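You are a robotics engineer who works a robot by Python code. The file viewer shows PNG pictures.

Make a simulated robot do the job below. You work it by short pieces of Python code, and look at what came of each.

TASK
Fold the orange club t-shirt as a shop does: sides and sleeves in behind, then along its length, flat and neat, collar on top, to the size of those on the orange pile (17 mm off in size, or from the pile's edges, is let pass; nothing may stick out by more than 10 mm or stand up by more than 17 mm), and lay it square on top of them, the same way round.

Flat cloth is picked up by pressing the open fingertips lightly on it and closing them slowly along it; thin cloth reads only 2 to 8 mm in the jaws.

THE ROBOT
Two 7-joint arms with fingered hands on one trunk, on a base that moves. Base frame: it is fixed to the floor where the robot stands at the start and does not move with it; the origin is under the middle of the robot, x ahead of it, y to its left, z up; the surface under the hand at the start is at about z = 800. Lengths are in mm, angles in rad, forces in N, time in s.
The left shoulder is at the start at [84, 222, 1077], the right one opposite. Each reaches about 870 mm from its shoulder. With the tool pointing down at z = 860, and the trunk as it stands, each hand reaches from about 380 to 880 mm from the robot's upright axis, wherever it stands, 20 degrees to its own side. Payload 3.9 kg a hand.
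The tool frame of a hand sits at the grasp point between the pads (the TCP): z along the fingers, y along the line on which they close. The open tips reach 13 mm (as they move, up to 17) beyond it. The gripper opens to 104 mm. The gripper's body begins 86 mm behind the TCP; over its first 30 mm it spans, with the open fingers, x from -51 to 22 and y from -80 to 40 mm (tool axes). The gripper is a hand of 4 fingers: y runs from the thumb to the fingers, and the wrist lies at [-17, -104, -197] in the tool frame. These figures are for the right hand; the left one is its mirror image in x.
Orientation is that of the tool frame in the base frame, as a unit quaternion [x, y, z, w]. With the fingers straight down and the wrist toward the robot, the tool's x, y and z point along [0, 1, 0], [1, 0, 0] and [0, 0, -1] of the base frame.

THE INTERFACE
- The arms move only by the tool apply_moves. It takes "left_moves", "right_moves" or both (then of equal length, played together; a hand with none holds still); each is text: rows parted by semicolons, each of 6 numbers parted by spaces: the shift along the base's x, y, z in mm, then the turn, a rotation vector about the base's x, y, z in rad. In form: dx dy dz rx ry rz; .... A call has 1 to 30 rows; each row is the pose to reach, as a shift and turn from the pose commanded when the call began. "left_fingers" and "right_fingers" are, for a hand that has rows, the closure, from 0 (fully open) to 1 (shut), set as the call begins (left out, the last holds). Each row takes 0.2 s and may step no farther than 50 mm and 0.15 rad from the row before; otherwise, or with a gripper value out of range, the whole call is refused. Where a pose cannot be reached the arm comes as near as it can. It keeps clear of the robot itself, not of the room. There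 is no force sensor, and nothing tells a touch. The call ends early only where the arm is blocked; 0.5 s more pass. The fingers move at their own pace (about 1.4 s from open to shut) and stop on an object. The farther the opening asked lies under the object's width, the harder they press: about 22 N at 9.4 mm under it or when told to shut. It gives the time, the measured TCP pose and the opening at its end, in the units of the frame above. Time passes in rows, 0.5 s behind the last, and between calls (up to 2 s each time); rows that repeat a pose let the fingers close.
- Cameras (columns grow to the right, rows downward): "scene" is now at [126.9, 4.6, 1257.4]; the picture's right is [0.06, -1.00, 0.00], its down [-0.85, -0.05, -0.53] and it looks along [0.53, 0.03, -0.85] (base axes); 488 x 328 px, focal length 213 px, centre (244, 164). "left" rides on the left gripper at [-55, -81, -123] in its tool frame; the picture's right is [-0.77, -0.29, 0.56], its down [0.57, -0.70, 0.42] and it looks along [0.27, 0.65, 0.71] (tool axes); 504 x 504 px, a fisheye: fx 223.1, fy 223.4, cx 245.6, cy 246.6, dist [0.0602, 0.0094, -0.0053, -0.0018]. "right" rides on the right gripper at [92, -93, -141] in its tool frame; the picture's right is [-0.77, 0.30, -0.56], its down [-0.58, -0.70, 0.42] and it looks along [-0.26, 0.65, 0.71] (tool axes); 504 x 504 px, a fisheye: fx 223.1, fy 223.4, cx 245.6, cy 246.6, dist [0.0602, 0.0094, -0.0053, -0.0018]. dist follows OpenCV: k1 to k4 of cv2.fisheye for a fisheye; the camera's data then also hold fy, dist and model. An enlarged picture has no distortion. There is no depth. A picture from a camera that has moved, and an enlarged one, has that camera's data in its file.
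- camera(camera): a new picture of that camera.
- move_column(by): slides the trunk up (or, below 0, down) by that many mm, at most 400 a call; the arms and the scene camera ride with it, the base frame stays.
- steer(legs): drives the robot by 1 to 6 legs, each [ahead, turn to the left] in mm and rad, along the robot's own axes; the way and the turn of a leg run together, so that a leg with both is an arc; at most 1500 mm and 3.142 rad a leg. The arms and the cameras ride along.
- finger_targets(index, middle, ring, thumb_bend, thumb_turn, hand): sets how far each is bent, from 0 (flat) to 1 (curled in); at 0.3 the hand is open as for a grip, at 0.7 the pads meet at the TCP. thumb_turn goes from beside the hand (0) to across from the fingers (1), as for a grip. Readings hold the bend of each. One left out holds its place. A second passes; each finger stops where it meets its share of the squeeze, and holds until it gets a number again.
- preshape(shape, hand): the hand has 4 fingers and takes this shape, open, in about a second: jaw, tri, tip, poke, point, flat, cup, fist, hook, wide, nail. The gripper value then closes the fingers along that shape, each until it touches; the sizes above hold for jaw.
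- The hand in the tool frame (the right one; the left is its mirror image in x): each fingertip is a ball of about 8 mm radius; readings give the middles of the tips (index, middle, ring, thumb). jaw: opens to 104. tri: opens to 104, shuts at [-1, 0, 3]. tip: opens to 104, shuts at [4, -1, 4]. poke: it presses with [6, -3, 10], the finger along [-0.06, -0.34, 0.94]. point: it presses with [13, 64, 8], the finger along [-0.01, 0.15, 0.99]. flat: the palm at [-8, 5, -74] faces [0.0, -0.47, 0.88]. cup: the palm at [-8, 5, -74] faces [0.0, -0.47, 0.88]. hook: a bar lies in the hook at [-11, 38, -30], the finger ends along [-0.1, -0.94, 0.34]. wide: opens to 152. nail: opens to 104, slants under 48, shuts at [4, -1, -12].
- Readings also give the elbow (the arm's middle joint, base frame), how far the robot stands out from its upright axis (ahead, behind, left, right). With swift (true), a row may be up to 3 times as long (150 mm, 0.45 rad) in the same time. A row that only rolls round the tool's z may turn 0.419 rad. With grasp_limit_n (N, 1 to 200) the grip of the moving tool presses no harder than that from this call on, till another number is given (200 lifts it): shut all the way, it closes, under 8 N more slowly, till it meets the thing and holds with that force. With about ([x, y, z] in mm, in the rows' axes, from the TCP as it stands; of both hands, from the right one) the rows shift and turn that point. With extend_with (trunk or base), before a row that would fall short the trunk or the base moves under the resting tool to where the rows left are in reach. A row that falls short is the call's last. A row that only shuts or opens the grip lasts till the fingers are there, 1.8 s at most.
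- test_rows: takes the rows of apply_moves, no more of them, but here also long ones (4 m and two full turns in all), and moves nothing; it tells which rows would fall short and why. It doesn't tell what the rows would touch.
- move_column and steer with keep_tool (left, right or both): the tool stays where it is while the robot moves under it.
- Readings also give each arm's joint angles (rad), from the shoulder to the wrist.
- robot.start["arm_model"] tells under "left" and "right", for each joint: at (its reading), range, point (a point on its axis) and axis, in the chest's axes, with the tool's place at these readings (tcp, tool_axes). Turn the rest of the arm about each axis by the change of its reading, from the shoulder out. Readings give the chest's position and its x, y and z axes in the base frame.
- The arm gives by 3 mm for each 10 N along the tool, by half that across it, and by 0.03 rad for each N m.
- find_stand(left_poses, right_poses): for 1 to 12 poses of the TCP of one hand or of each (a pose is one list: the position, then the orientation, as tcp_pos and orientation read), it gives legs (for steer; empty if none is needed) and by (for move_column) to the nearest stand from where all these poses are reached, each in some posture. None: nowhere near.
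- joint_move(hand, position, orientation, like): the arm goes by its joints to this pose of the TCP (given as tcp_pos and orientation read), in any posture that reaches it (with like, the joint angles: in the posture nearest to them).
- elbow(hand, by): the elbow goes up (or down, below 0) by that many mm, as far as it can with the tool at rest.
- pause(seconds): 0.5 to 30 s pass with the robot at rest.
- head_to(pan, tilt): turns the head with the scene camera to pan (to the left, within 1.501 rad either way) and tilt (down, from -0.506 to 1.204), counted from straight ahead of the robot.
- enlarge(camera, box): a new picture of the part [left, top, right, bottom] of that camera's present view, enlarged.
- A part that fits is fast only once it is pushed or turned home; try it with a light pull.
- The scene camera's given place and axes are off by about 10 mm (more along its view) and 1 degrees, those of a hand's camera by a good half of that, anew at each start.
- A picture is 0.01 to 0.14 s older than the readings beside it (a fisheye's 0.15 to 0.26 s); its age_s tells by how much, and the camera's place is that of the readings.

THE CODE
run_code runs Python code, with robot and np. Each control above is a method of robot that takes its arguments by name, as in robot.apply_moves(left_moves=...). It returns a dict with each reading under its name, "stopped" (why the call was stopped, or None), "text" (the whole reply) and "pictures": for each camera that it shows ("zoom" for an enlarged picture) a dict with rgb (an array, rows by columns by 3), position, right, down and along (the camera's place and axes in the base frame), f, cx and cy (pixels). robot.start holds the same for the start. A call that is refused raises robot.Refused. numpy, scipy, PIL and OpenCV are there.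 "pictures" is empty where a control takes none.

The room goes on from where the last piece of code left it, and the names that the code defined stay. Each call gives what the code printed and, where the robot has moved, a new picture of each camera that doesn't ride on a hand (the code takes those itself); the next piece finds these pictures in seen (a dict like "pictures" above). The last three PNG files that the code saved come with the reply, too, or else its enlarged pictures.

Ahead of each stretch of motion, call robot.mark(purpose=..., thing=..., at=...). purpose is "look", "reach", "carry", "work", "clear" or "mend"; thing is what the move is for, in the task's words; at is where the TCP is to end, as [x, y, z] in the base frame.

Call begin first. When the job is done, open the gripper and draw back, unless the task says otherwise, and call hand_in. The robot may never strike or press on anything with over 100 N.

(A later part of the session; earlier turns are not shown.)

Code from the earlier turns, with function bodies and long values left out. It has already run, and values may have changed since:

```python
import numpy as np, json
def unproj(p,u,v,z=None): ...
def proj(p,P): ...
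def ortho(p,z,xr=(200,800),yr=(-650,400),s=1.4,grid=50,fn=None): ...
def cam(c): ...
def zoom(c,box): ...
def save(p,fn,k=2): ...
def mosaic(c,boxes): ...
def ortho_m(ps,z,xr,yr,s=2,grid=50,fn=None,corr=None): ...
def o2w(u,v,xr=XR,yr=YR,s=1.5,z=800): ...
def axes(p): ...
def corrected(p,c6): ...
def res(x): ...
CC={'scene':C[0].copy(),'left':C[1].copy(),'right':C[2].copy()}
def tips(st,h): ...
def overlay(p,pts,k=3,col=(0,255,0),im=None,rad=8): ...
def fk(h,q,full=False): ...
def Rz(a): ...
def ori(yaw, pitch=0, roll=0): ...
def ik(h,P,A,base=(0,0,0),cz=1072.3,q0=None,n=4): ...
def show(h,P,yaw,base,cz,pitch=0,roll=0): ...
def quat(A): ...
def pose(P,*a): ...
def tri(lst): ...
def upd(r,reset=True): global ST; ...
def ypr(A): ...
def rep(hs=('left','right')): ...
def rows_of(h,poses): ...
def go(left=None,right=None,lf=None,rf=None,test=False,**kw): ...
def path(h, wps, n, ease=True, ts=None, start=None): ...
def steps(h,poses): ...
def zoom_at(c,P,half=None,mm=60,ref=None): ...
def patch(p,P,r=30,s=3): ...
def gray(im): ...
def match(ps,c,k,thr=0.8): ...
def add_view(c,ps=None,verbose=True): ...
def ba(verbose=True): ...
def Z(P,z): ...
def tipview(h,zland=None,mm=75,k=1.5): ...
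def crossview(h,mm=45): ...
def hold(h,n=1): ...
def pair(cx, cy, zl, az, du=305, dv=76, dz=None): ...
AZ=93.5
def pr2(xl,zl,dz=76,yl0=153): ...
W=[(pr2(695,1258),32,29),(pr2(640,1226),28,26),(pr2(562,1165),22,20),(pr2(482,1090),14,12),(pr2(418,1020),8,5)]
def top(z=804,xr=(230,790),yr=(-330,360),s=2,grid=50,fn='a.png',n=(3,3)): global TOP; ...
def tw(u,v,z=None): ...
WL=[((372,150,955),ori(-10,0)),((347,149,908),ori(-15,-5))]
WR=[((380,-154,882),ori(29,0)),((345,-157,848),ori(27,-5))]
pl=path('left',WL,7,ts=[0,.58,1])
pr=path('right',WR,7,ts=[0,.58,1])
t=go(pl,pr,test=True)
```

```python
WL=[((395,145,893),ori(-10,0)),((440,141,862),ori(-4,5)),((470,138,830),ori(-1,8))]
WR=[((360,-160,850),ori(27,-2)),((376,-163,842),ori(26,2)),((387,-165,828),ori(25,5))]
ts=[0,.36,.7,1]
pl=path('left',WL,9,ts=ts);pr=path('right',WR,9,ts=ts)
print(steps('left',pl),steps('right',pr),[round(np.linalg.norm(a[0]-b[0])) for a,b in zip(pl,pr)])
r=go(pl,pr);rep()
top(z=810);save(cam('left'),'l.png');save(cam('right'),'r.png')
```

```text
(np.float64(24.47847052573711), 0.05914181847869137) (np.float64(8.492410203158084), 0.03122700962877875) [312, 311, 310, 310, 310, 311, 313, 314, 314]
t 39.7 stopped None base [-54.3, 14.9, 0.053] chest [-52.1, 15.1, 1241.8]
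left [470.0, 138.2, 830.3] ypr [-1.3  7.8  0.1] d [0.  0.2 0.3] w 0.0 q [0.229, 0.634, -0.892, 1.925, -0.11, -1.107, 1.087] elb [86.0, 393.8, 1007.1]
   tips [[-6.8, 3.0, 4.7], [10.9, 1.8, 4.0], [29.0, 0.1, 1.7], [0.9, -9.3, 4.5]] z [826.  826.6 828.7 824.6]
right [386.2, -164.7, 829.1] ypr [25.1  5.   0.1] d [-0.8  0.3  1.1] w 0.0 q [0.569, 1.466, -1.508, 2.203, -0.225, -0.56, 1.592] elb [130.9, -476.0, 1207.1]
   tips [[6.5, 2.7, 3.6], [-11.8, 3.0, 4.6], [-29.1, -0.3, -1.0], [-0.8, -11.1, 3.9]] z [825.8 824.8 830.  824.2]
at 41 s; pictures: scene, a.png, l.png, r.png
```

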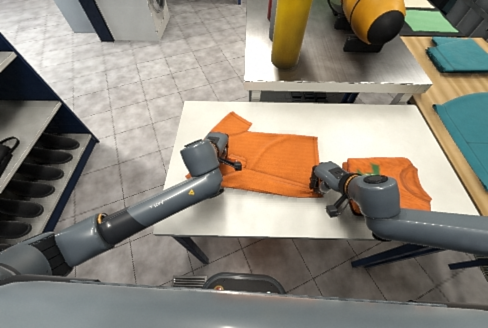

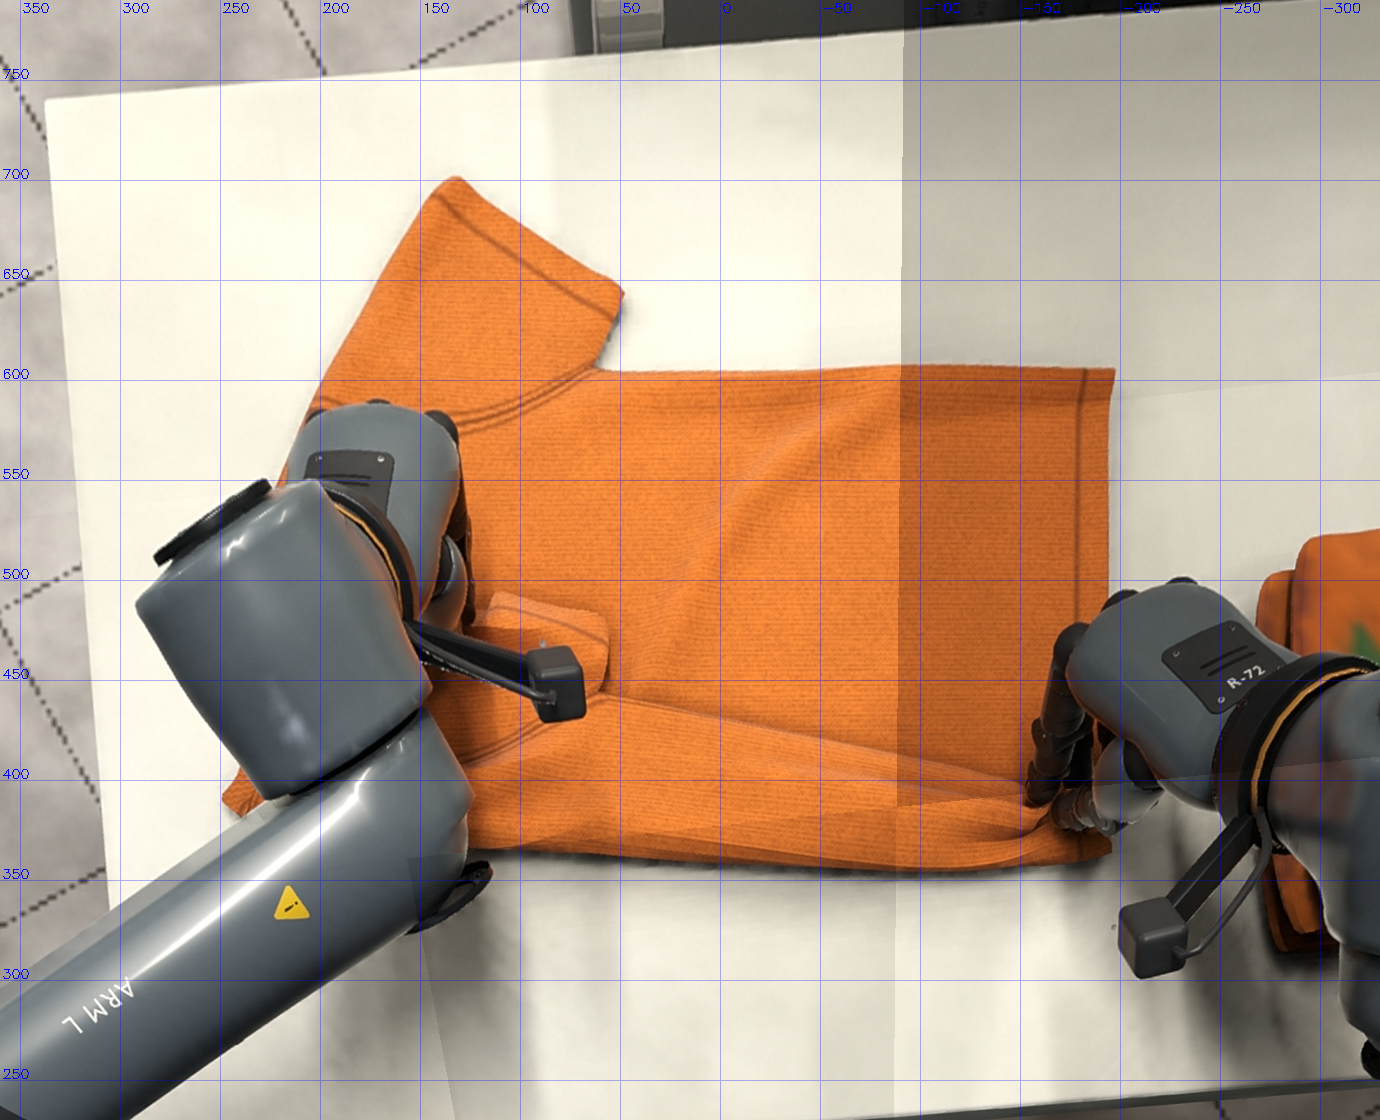

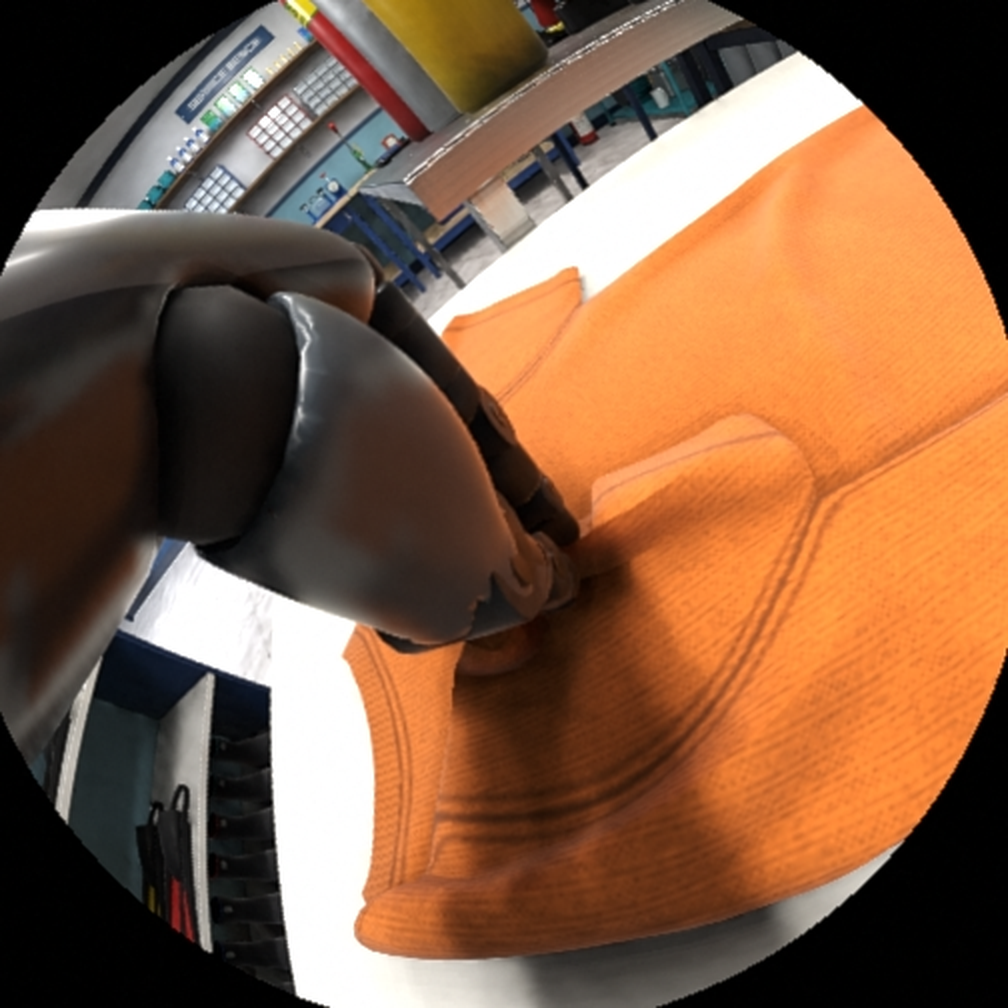

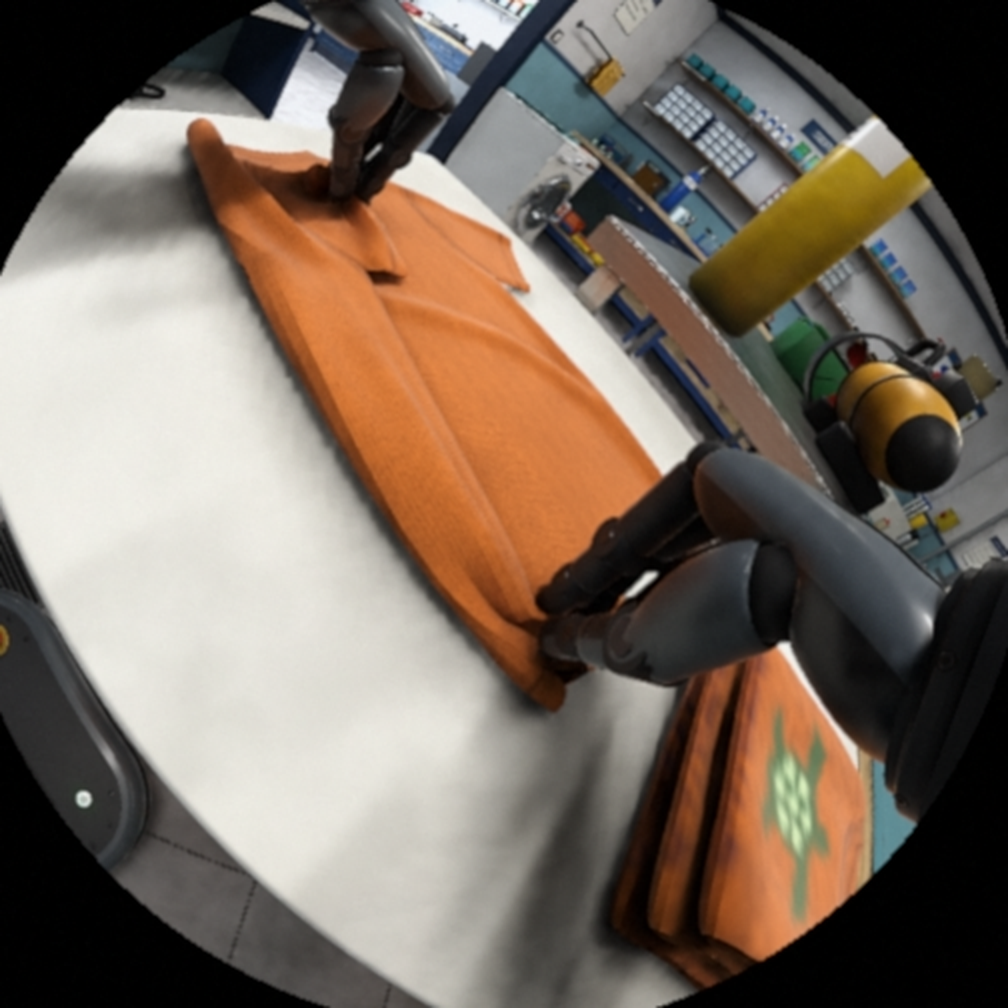

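```python
def htop(c,z,xr,yr,s=3,grid=20,fn='b.png',mm=70,step=90):
    ref=cam(c);ps=[ref];q=corrected(ref,CC[c])
    for x in np.arange(xr[0]+step/2,xr[1],step):
        for y in np.arange(yr[0]+step/2,yr[1],step):
            uv=proj(q,np.array([x,y,z],float))
            if 3<uv[0]<500 and 3<uv[1]<500 and np.hypot(uv[0]-246,uv[1]-246)<250:
                try: ps.append(zoom_at(c,(x,y,z),mm=mm,ref=ref))
                except robot.Refused: pass
    ps=[ps[0]]+sorted(ps[1:],key=lambda p:p['f'])
    return ortho_m([corrected(p,CC[c]) for p in ps],z,xr,yr,s,grid,fn)
ortho_m([corrected(cam('left'),CC['left'])],808,(320,560),(-20,320),3.5,20,'b.png');
ortho_m([corrected(cam('right'),CC['right'])],808,(320,560),(-240,100),3.5,20,'c.png');
save(crossview('left',130),'a.png',2)
```

```text
at 41 s; pictures: b.png, c.png, a.png
```

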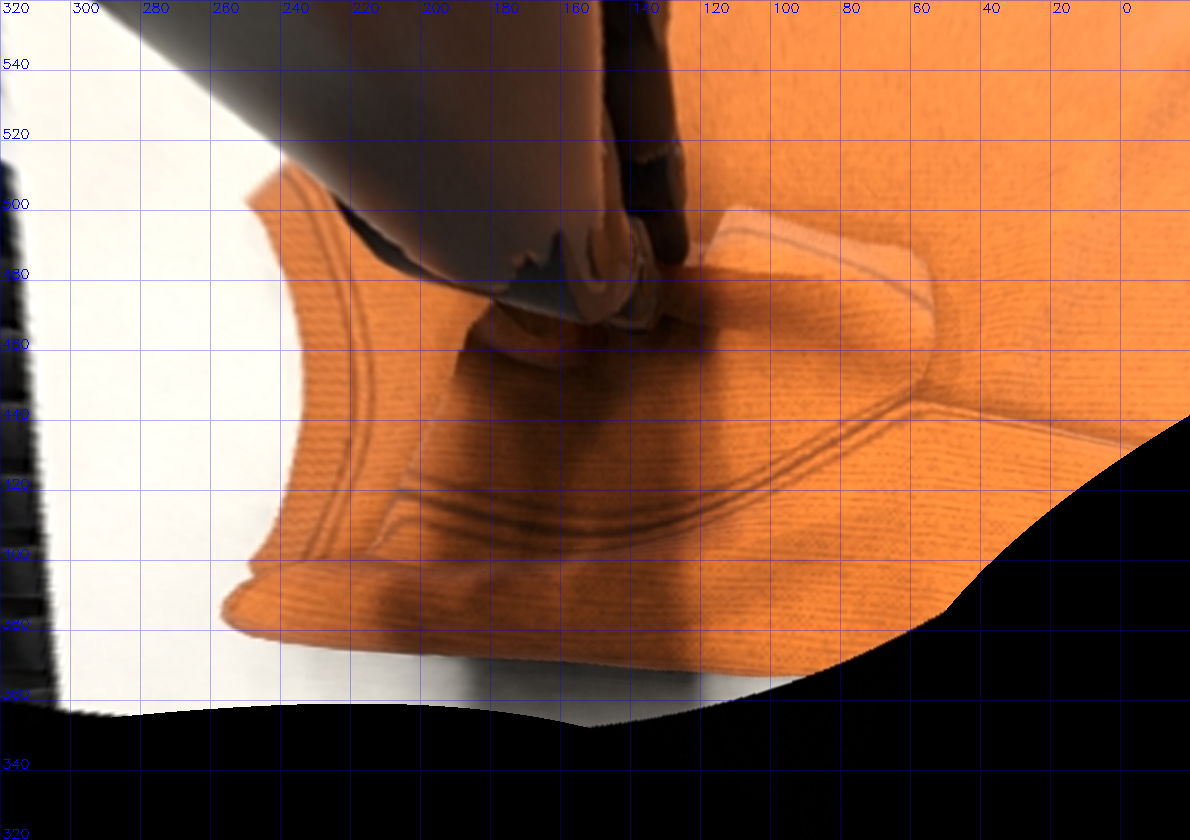

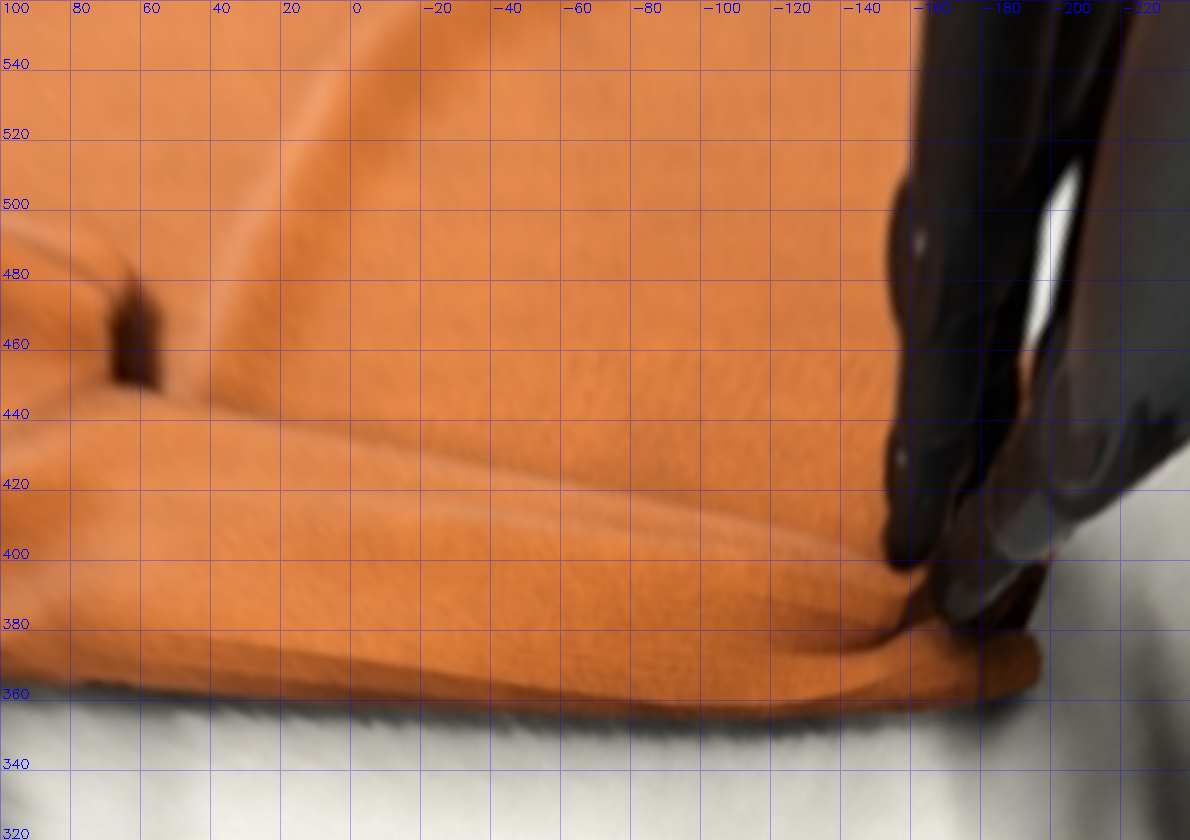

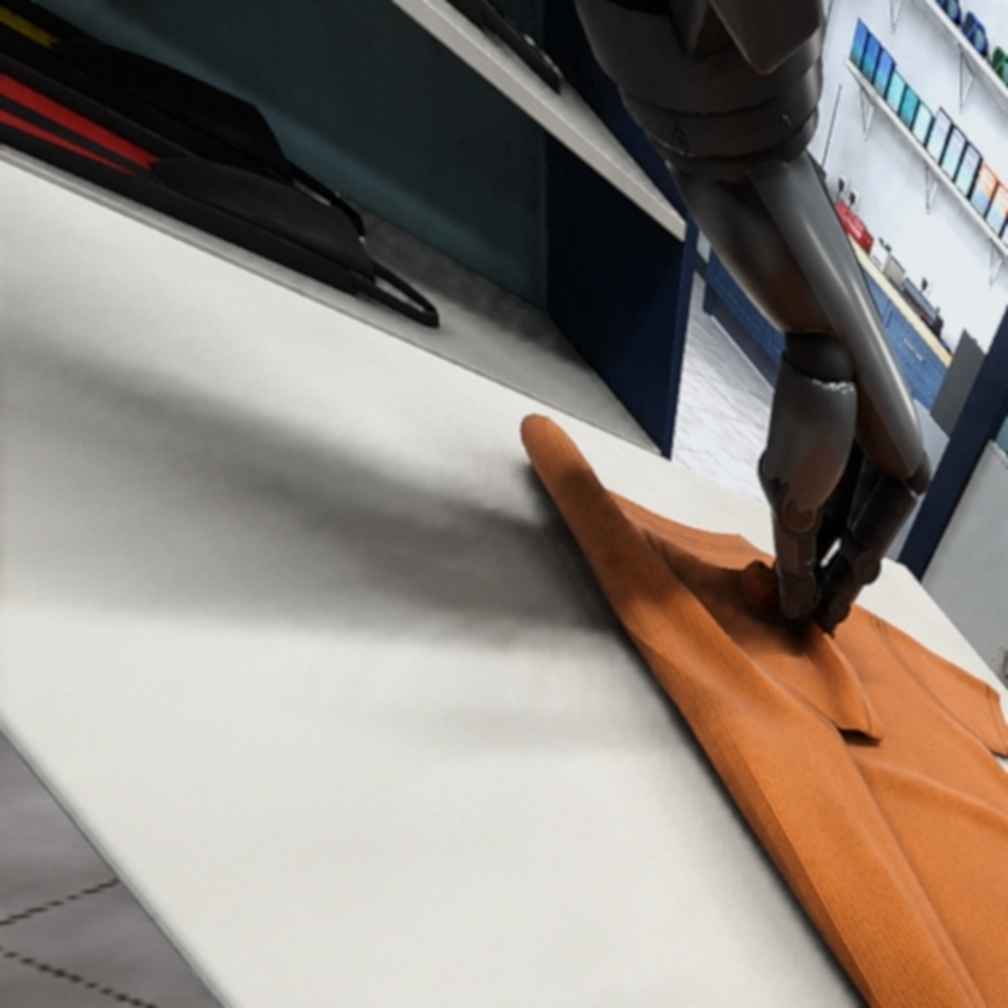

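```python
WL=[((458,140,838),ori(-1,5)),((447,141,826),ori(-1,0))]
WR=[((385,-165,829),ori(25,3)),((382,-165,825),ori(25,0))]
pl=path('left',WL,4,ts=[0,.5,1]);pr=path('right',WR,4,ts=[0,.5,1])
r=go(pl,pr);rep()
ortho_m([corrected(cam('left'),CC['left'])],808,(320,560),(-20,320),3.5,20,'b.png');
ortho_m([corrected(cam('right'),CC['right'])],808,(320,560),(-240,100),3.5,20,'c.png');
save(crossview('left',130),'a.png',2)
```

```text
t 41.9 stopped None base [-54.2, 14.9, 0.053] chest [-52.4, 15.2, 1241.3]
left [446.6, 141.2, 826.2] ypr [-1.1 -0.1  0.1] d [-0.4  0.2  0.2] w 0.0 q [0.248, 0.656, -0.888, 1.981, 0.051, -1.222, 1.038] elb [91.0, 399.9, 1011.0]
   tips [[-6.8, 3.0, 4.7], [10.9, 1.8, 4.0], [29.0, 0.1, 1.7], [0.9, -9.3, 4.5]] z [821.5 822.2 824.5 821.7]
right [381.1, -164.9, 826.5] ypr [25. -0.  0.] d [-0.9  0.1  1.5] w 0.0 q [0.667, 1.459, -1.578, 2.234, -0.024, -0.606, 1.463] elb [142.9, -473.1, 1213.0]
   tips [[6.5, 2.7, 3.6], [-11.8, 3.0, 4.6], [-29.1, -0.3, -1.0], [-0.8, -11.1, 3.9]] z [822.9 821.9 827.5 822.6]
at 43 s; pictures: scene, b.png, c.png, a.png
```

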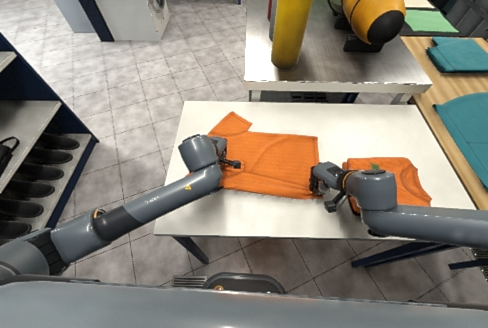

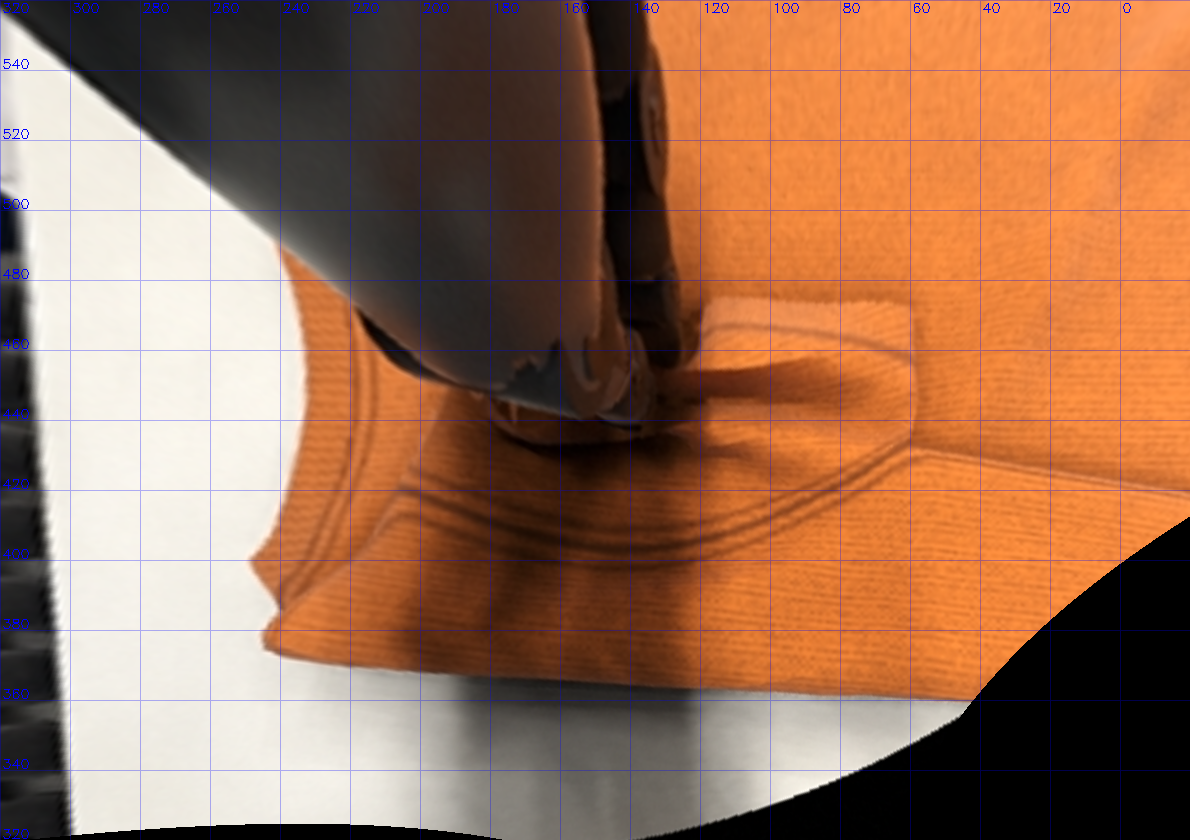

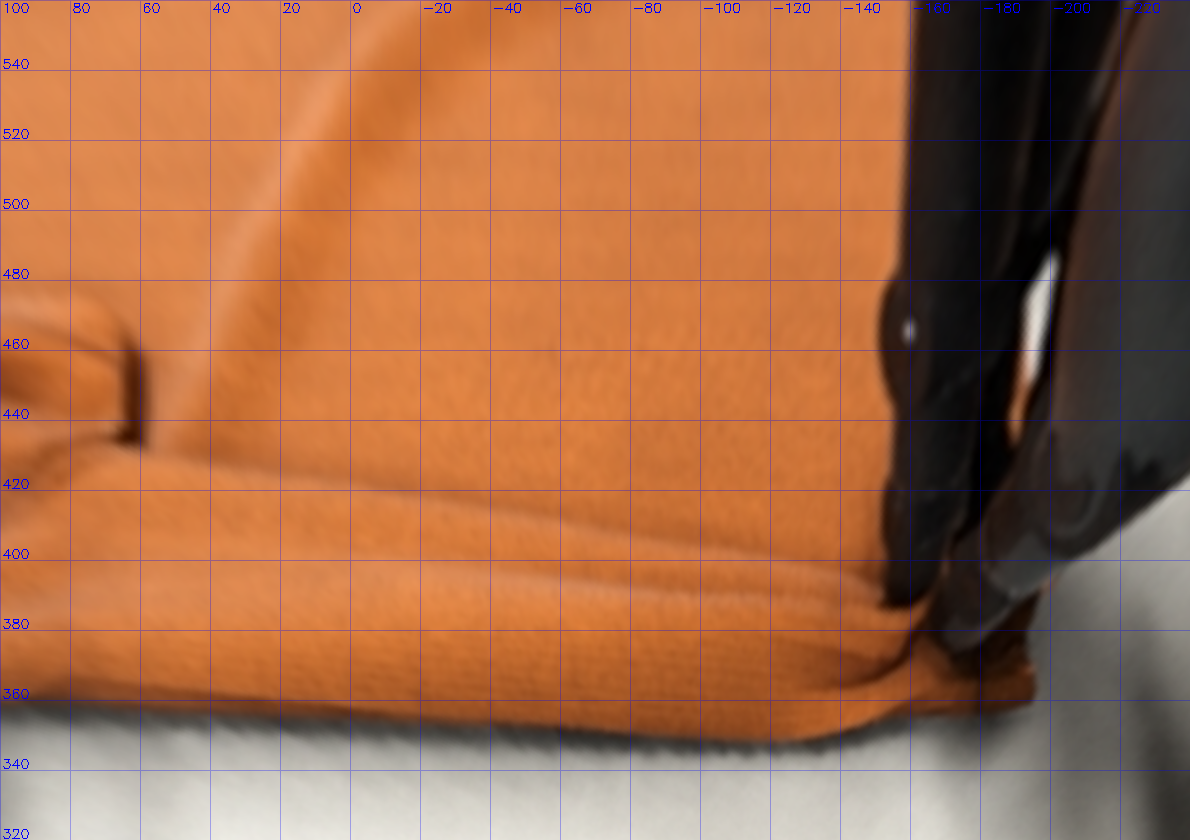

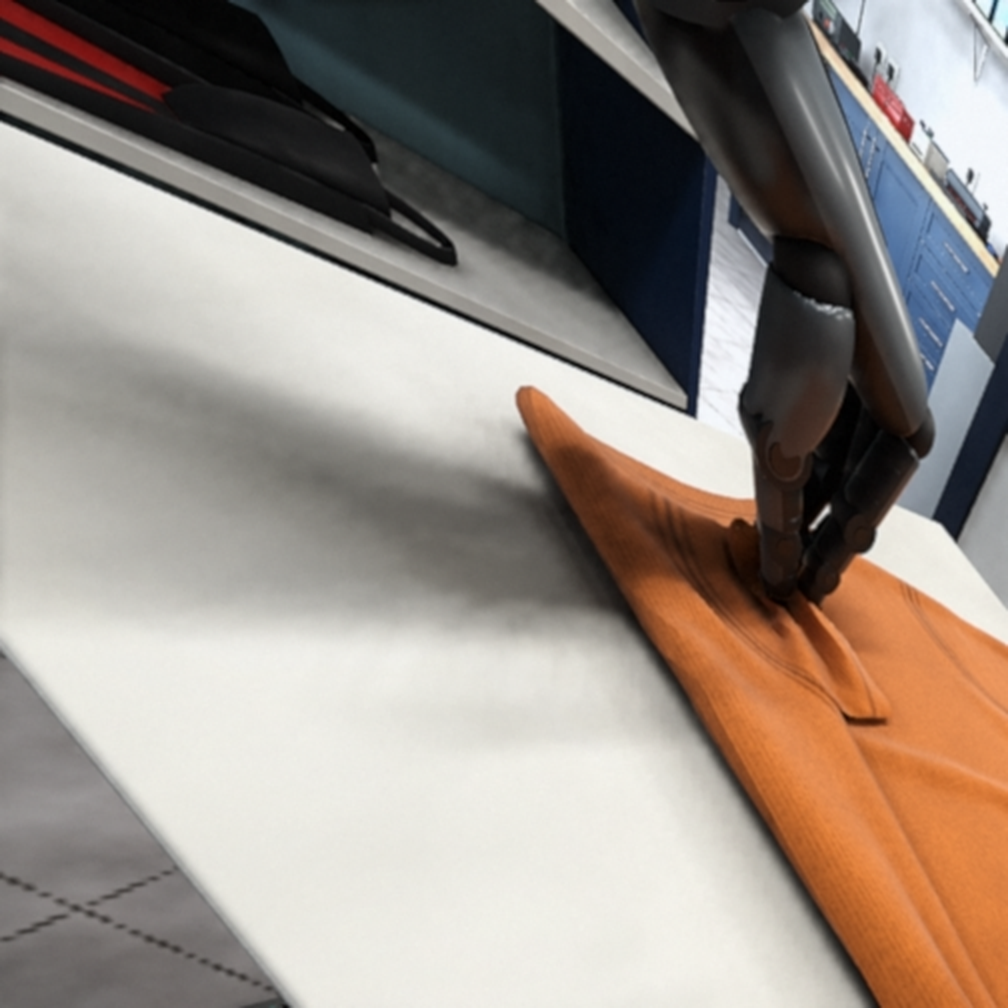

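```python
robot.mark(purpose='clear',thing='orange club t-shirt (first side)',at=[480,141,890])
pl=[((449,141,824),ori(-1)),((453,141,823),ori(-1)),((458,141,823),ori(-1)),((461,141,826),ori(-1)),((464,141,845),ori(-1)),((475,141,875),ori(-3)),((490,141,895),ori(-5))]
pr=[((385,-164,825),ori(25)),((390,-162,824),ori(25)),((396,-160,824),ori(25)),((399,-159,827),ori(25)),((402,-159,846),ori(25)),((415,-161,875),ori(25)),((430,-164,895),ori(25))]
r=go(pl,pr,lf=0.6,rf=0.6);rep()
top(z=806);save(cam('left'),'l.png');save(cam('right'),'r.png')
```

```text
t 45.1 stopped None base [-54.2, 14.9, 0.053] chest [-51.8, 14.7, 1241.4]
left [489.8, 141.6, 895.3] ypr [-5.1 -0.2 -0. ] d [-0.2  0.6  0.3] w 41.8 q [0.396, 0.661, -0.787, 2.005, 0.26, -1.316, 0.895] elb [134.1, 399.1, 1030.1]
   tips [[-9.2, 30.3, 4.4], [10.6, 29.1, 4.5], [31.6, 27.8, -0.1], [0.6, -29.5, 2.7]] z [890.8 890.7 895.3 892.7]
right [428.8, -163.6, 896.1] ypr [25.  -0.2  0.1] d [-1.2  0.4  1.1] w 40.9 q [0.897, 1.536, -1.562, 2.309, 0.363, -0.623, 1.251] elb [153.9, -471.0, 1253.0]
   tips [[8.4, 28.0, 4.2], [-11.0, 29.5, 3.4], [-32.0, 29.5, 0.1], [-0.7, -30.3, 1.9]] z [891.8 892.6 895.8 894.3]
at 45 s; pictures: scene, a.png, l.png, r.png
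```

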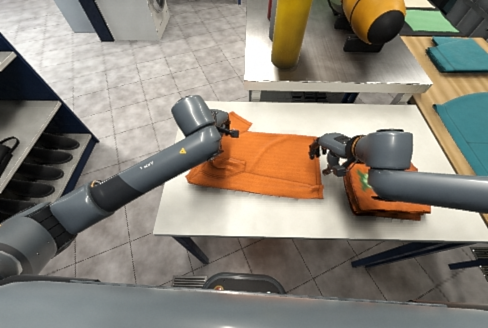

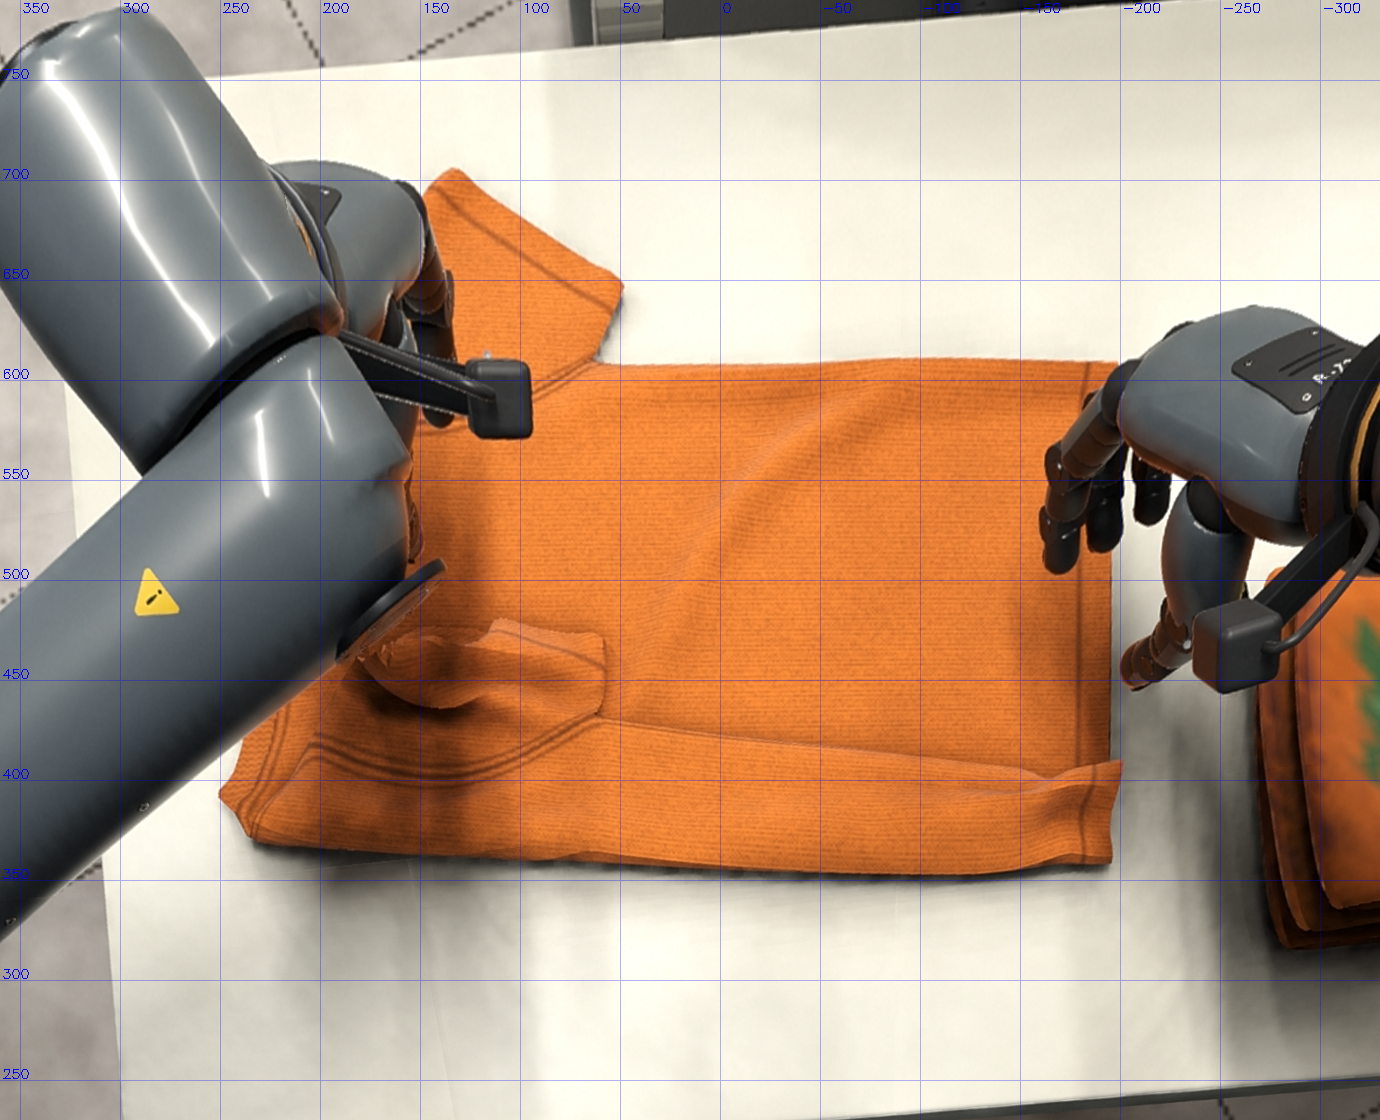

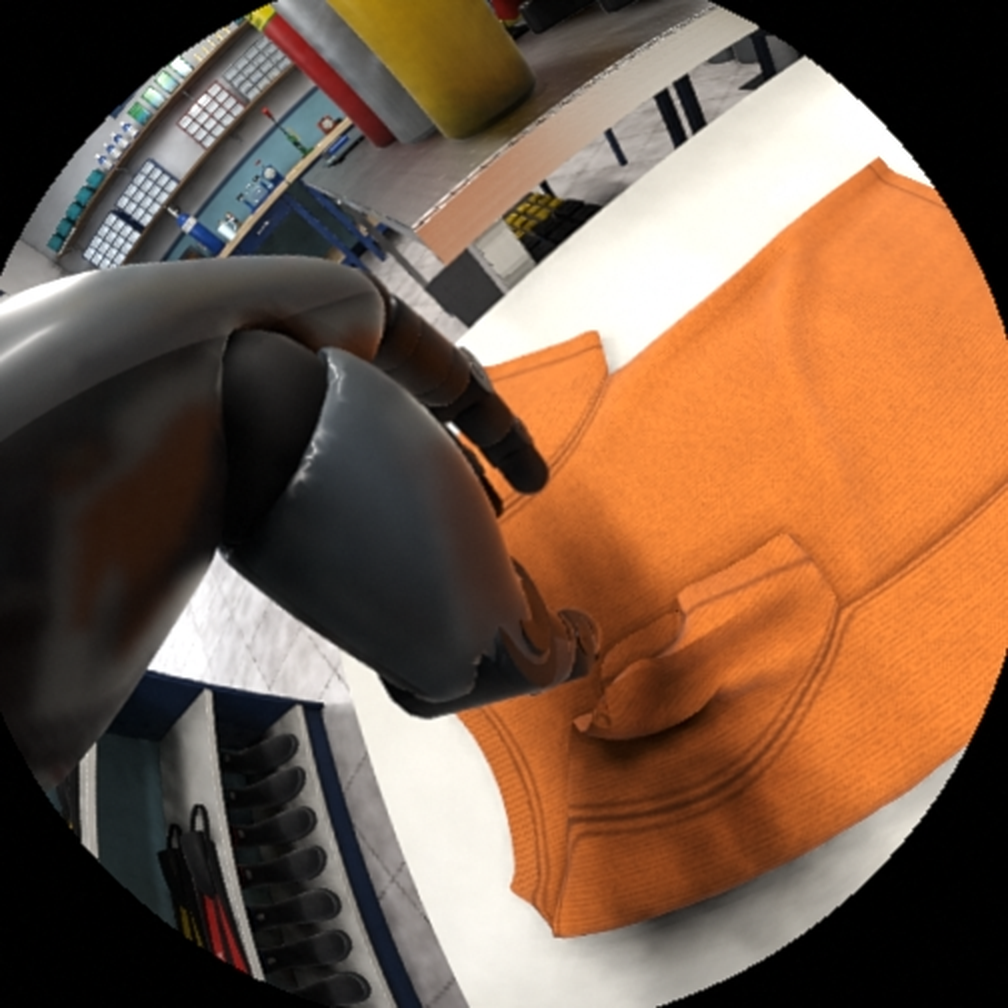

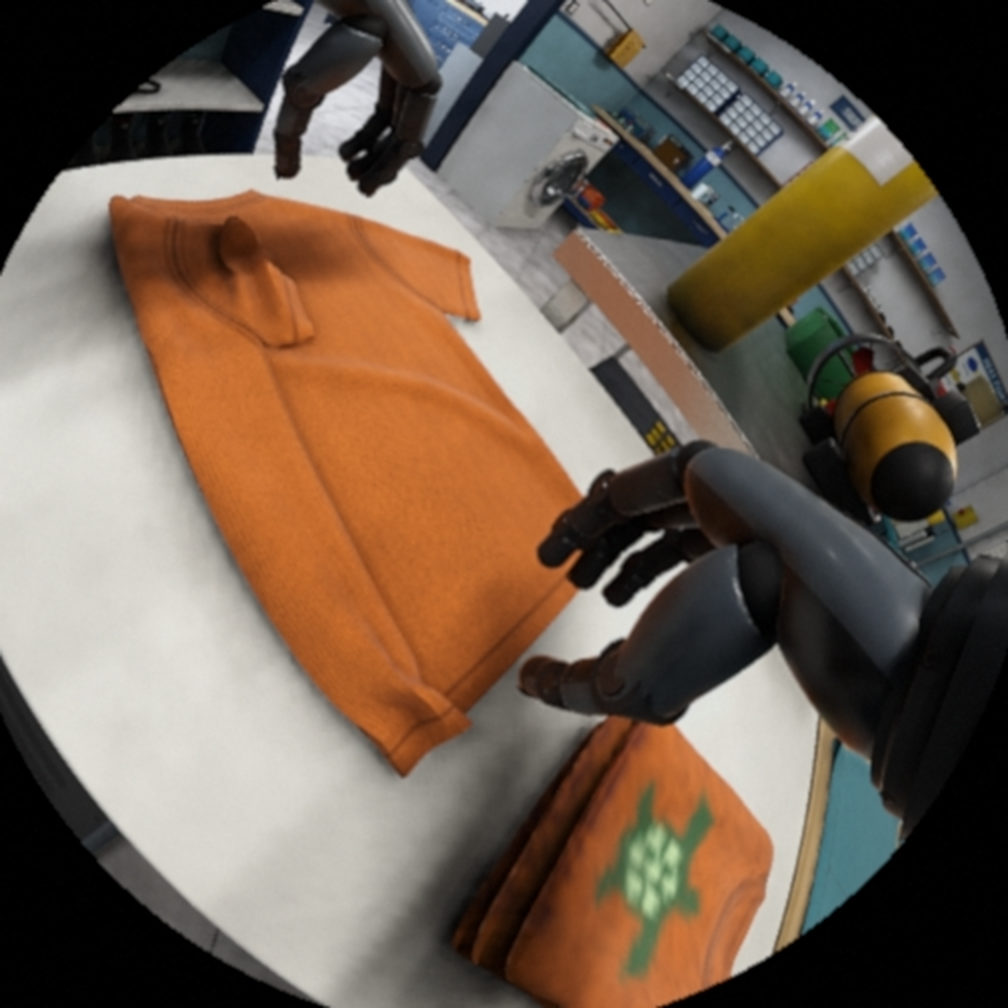

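```python
za=zoom_at('left',(455,140,812),mm=55);zb=zoom_at('right',(455,140,812),mm=50);zc=zoom_at('scene',(455,130,812),mm=60)
save(za,'a.png',2);save(zb,'b.png',2);save(zc,'c.png',2.5)
```

```text
at 45 s; pictures: a.png, b.png, c.png
```

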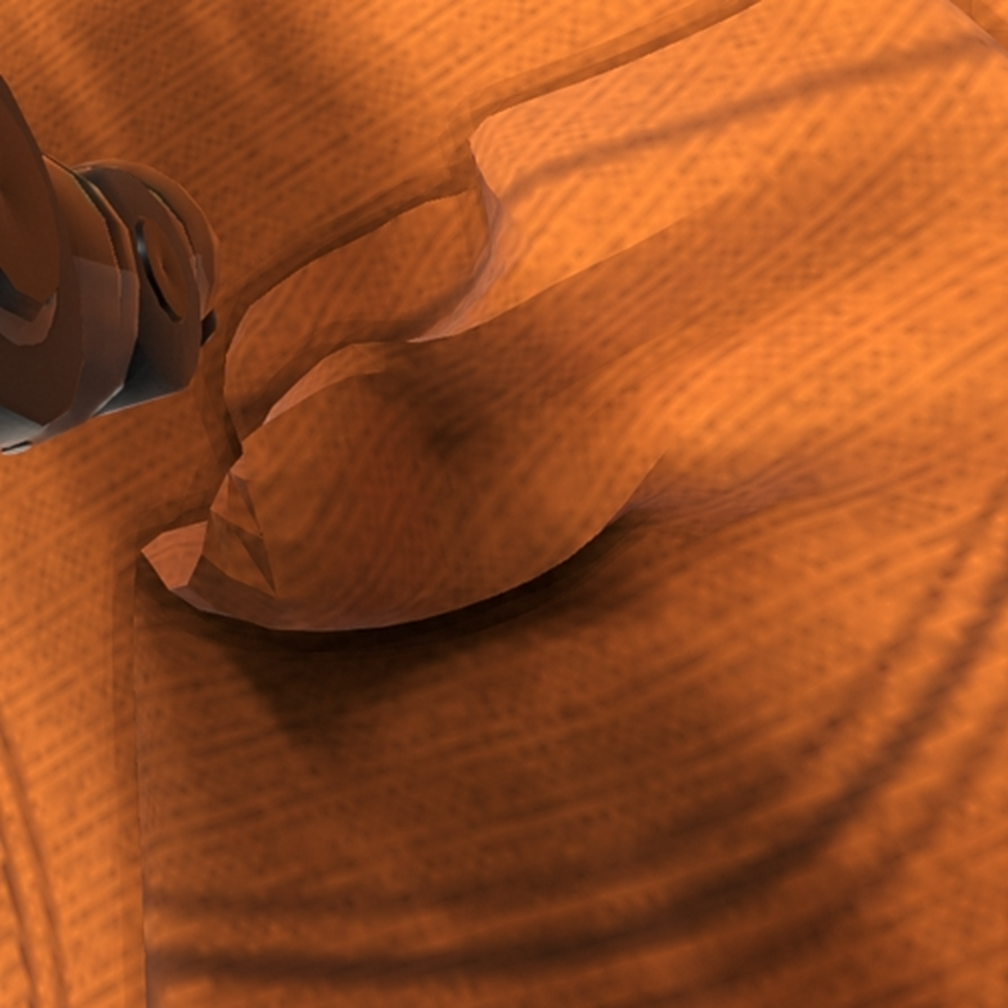

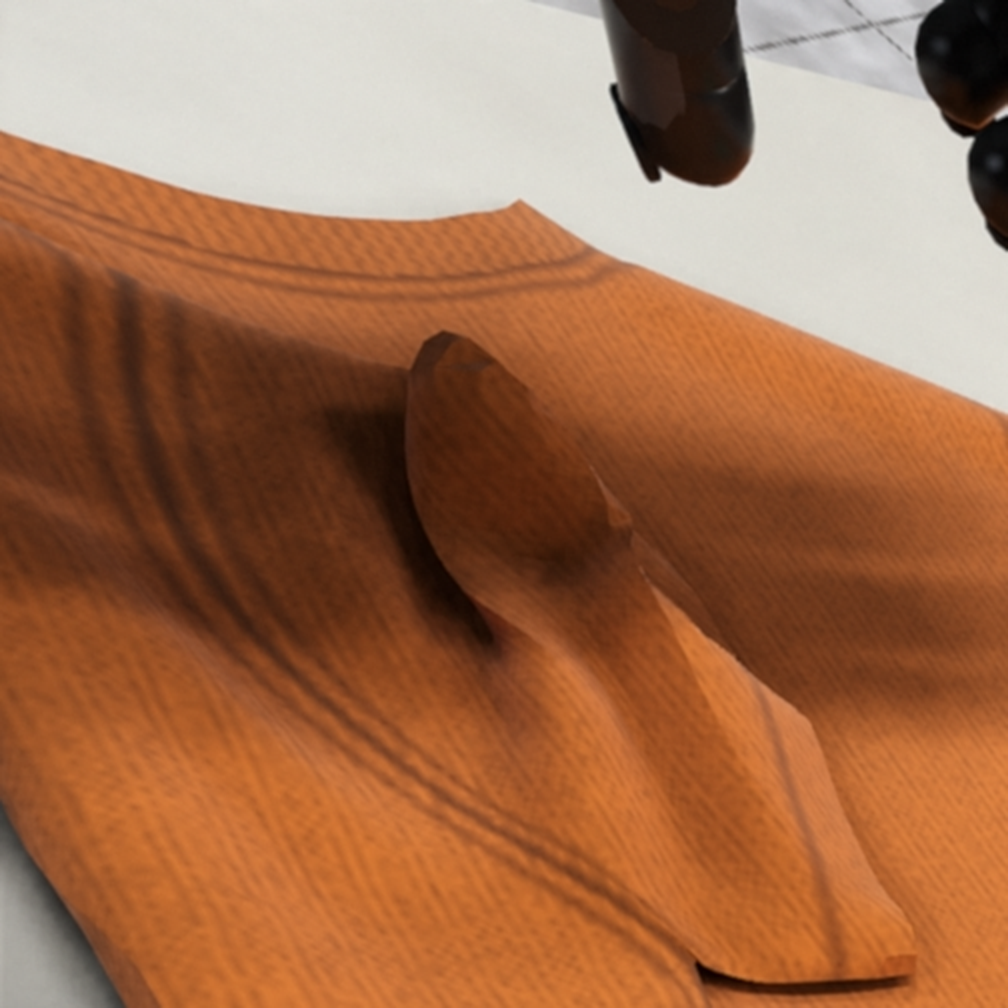

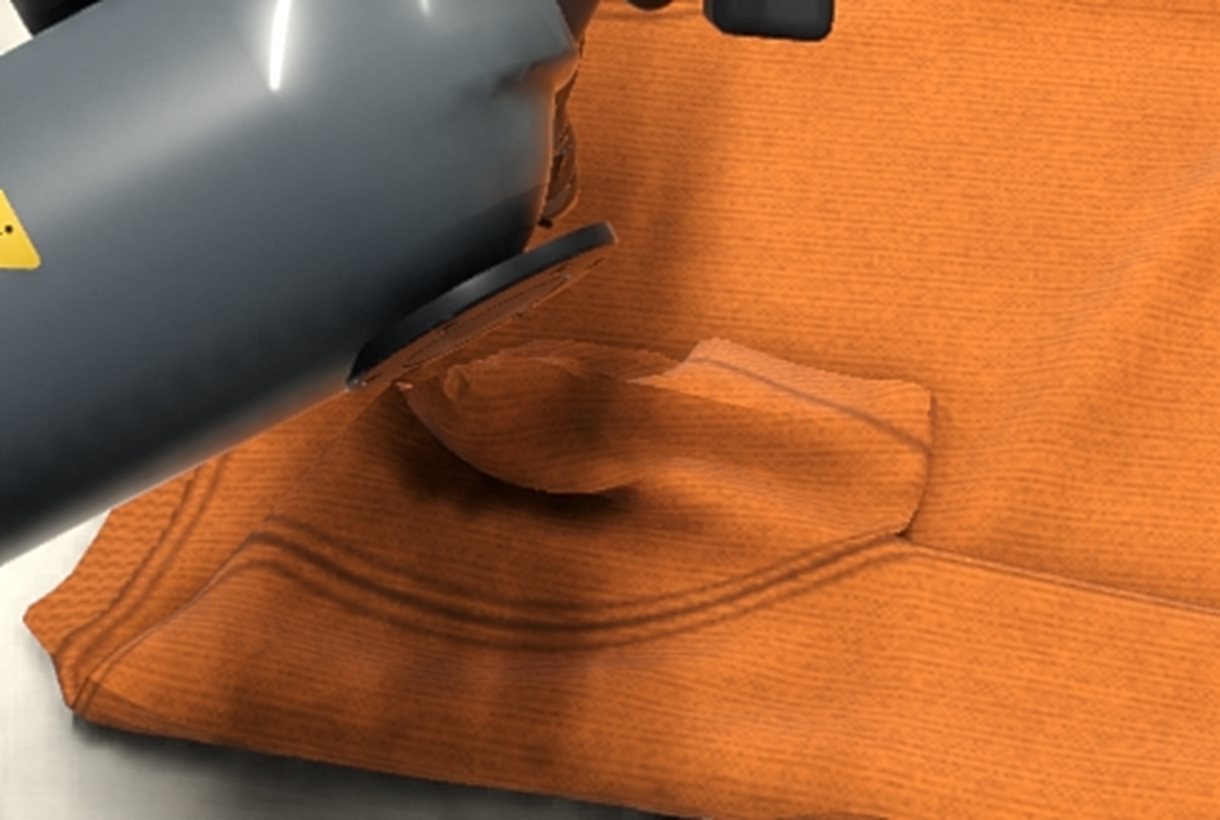

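```python
robot.mark(purpose='work',thing='orange club t-shirt (smooth the first sleeve)',at=[525,118,821])
pl=path('left',[((440,148,868),ori(-12)),((412,152,840),ori(-18)),((414,151,823),ori(-20))],7)
pl+=path('left',[((440,143,821.5),ori(-20)),((520,116,821),ori(-20))],10,start=pl[-1])
pl+=path('left',[((535,116,840),ori(-18)),((560,120,880),ori(-12))],4,start=pl[-1])
r=go(pl,None,lf=0.9);rep(['left'])
za=zoom_at('left',(465,140,812),mm=80);zb=zoom_at('right',(465,140,812),mm=70)
save(za,'b.png',2);save(zb,'c.png',2);top(z=806);
```

```text
t 49.6 stopped None base [-54.3, 14.9, 0.053] chest [-52.1, 14.7, 1241.1]
left [559.7, 120.7, 879.7] ypr [-12.3  -0.3  -0. ] d [-0.3  0.7 -0.3] w 9.9 q [0.585, 0.579, -0.831, 1.707, 0.405, -1.15, 0.742] elb [186.0, 372.0, 1046.0]
   tips [[-8.7, 13.5, 3.9], [10.7, 14.1, 3.5], [30.9, 12.6, 0.2], [0.0, -14.1, 3.3]] z [875.7 876.1 879.4 876.5]
at 50 s; pictures: scene, b.png, c.png, a.png
```

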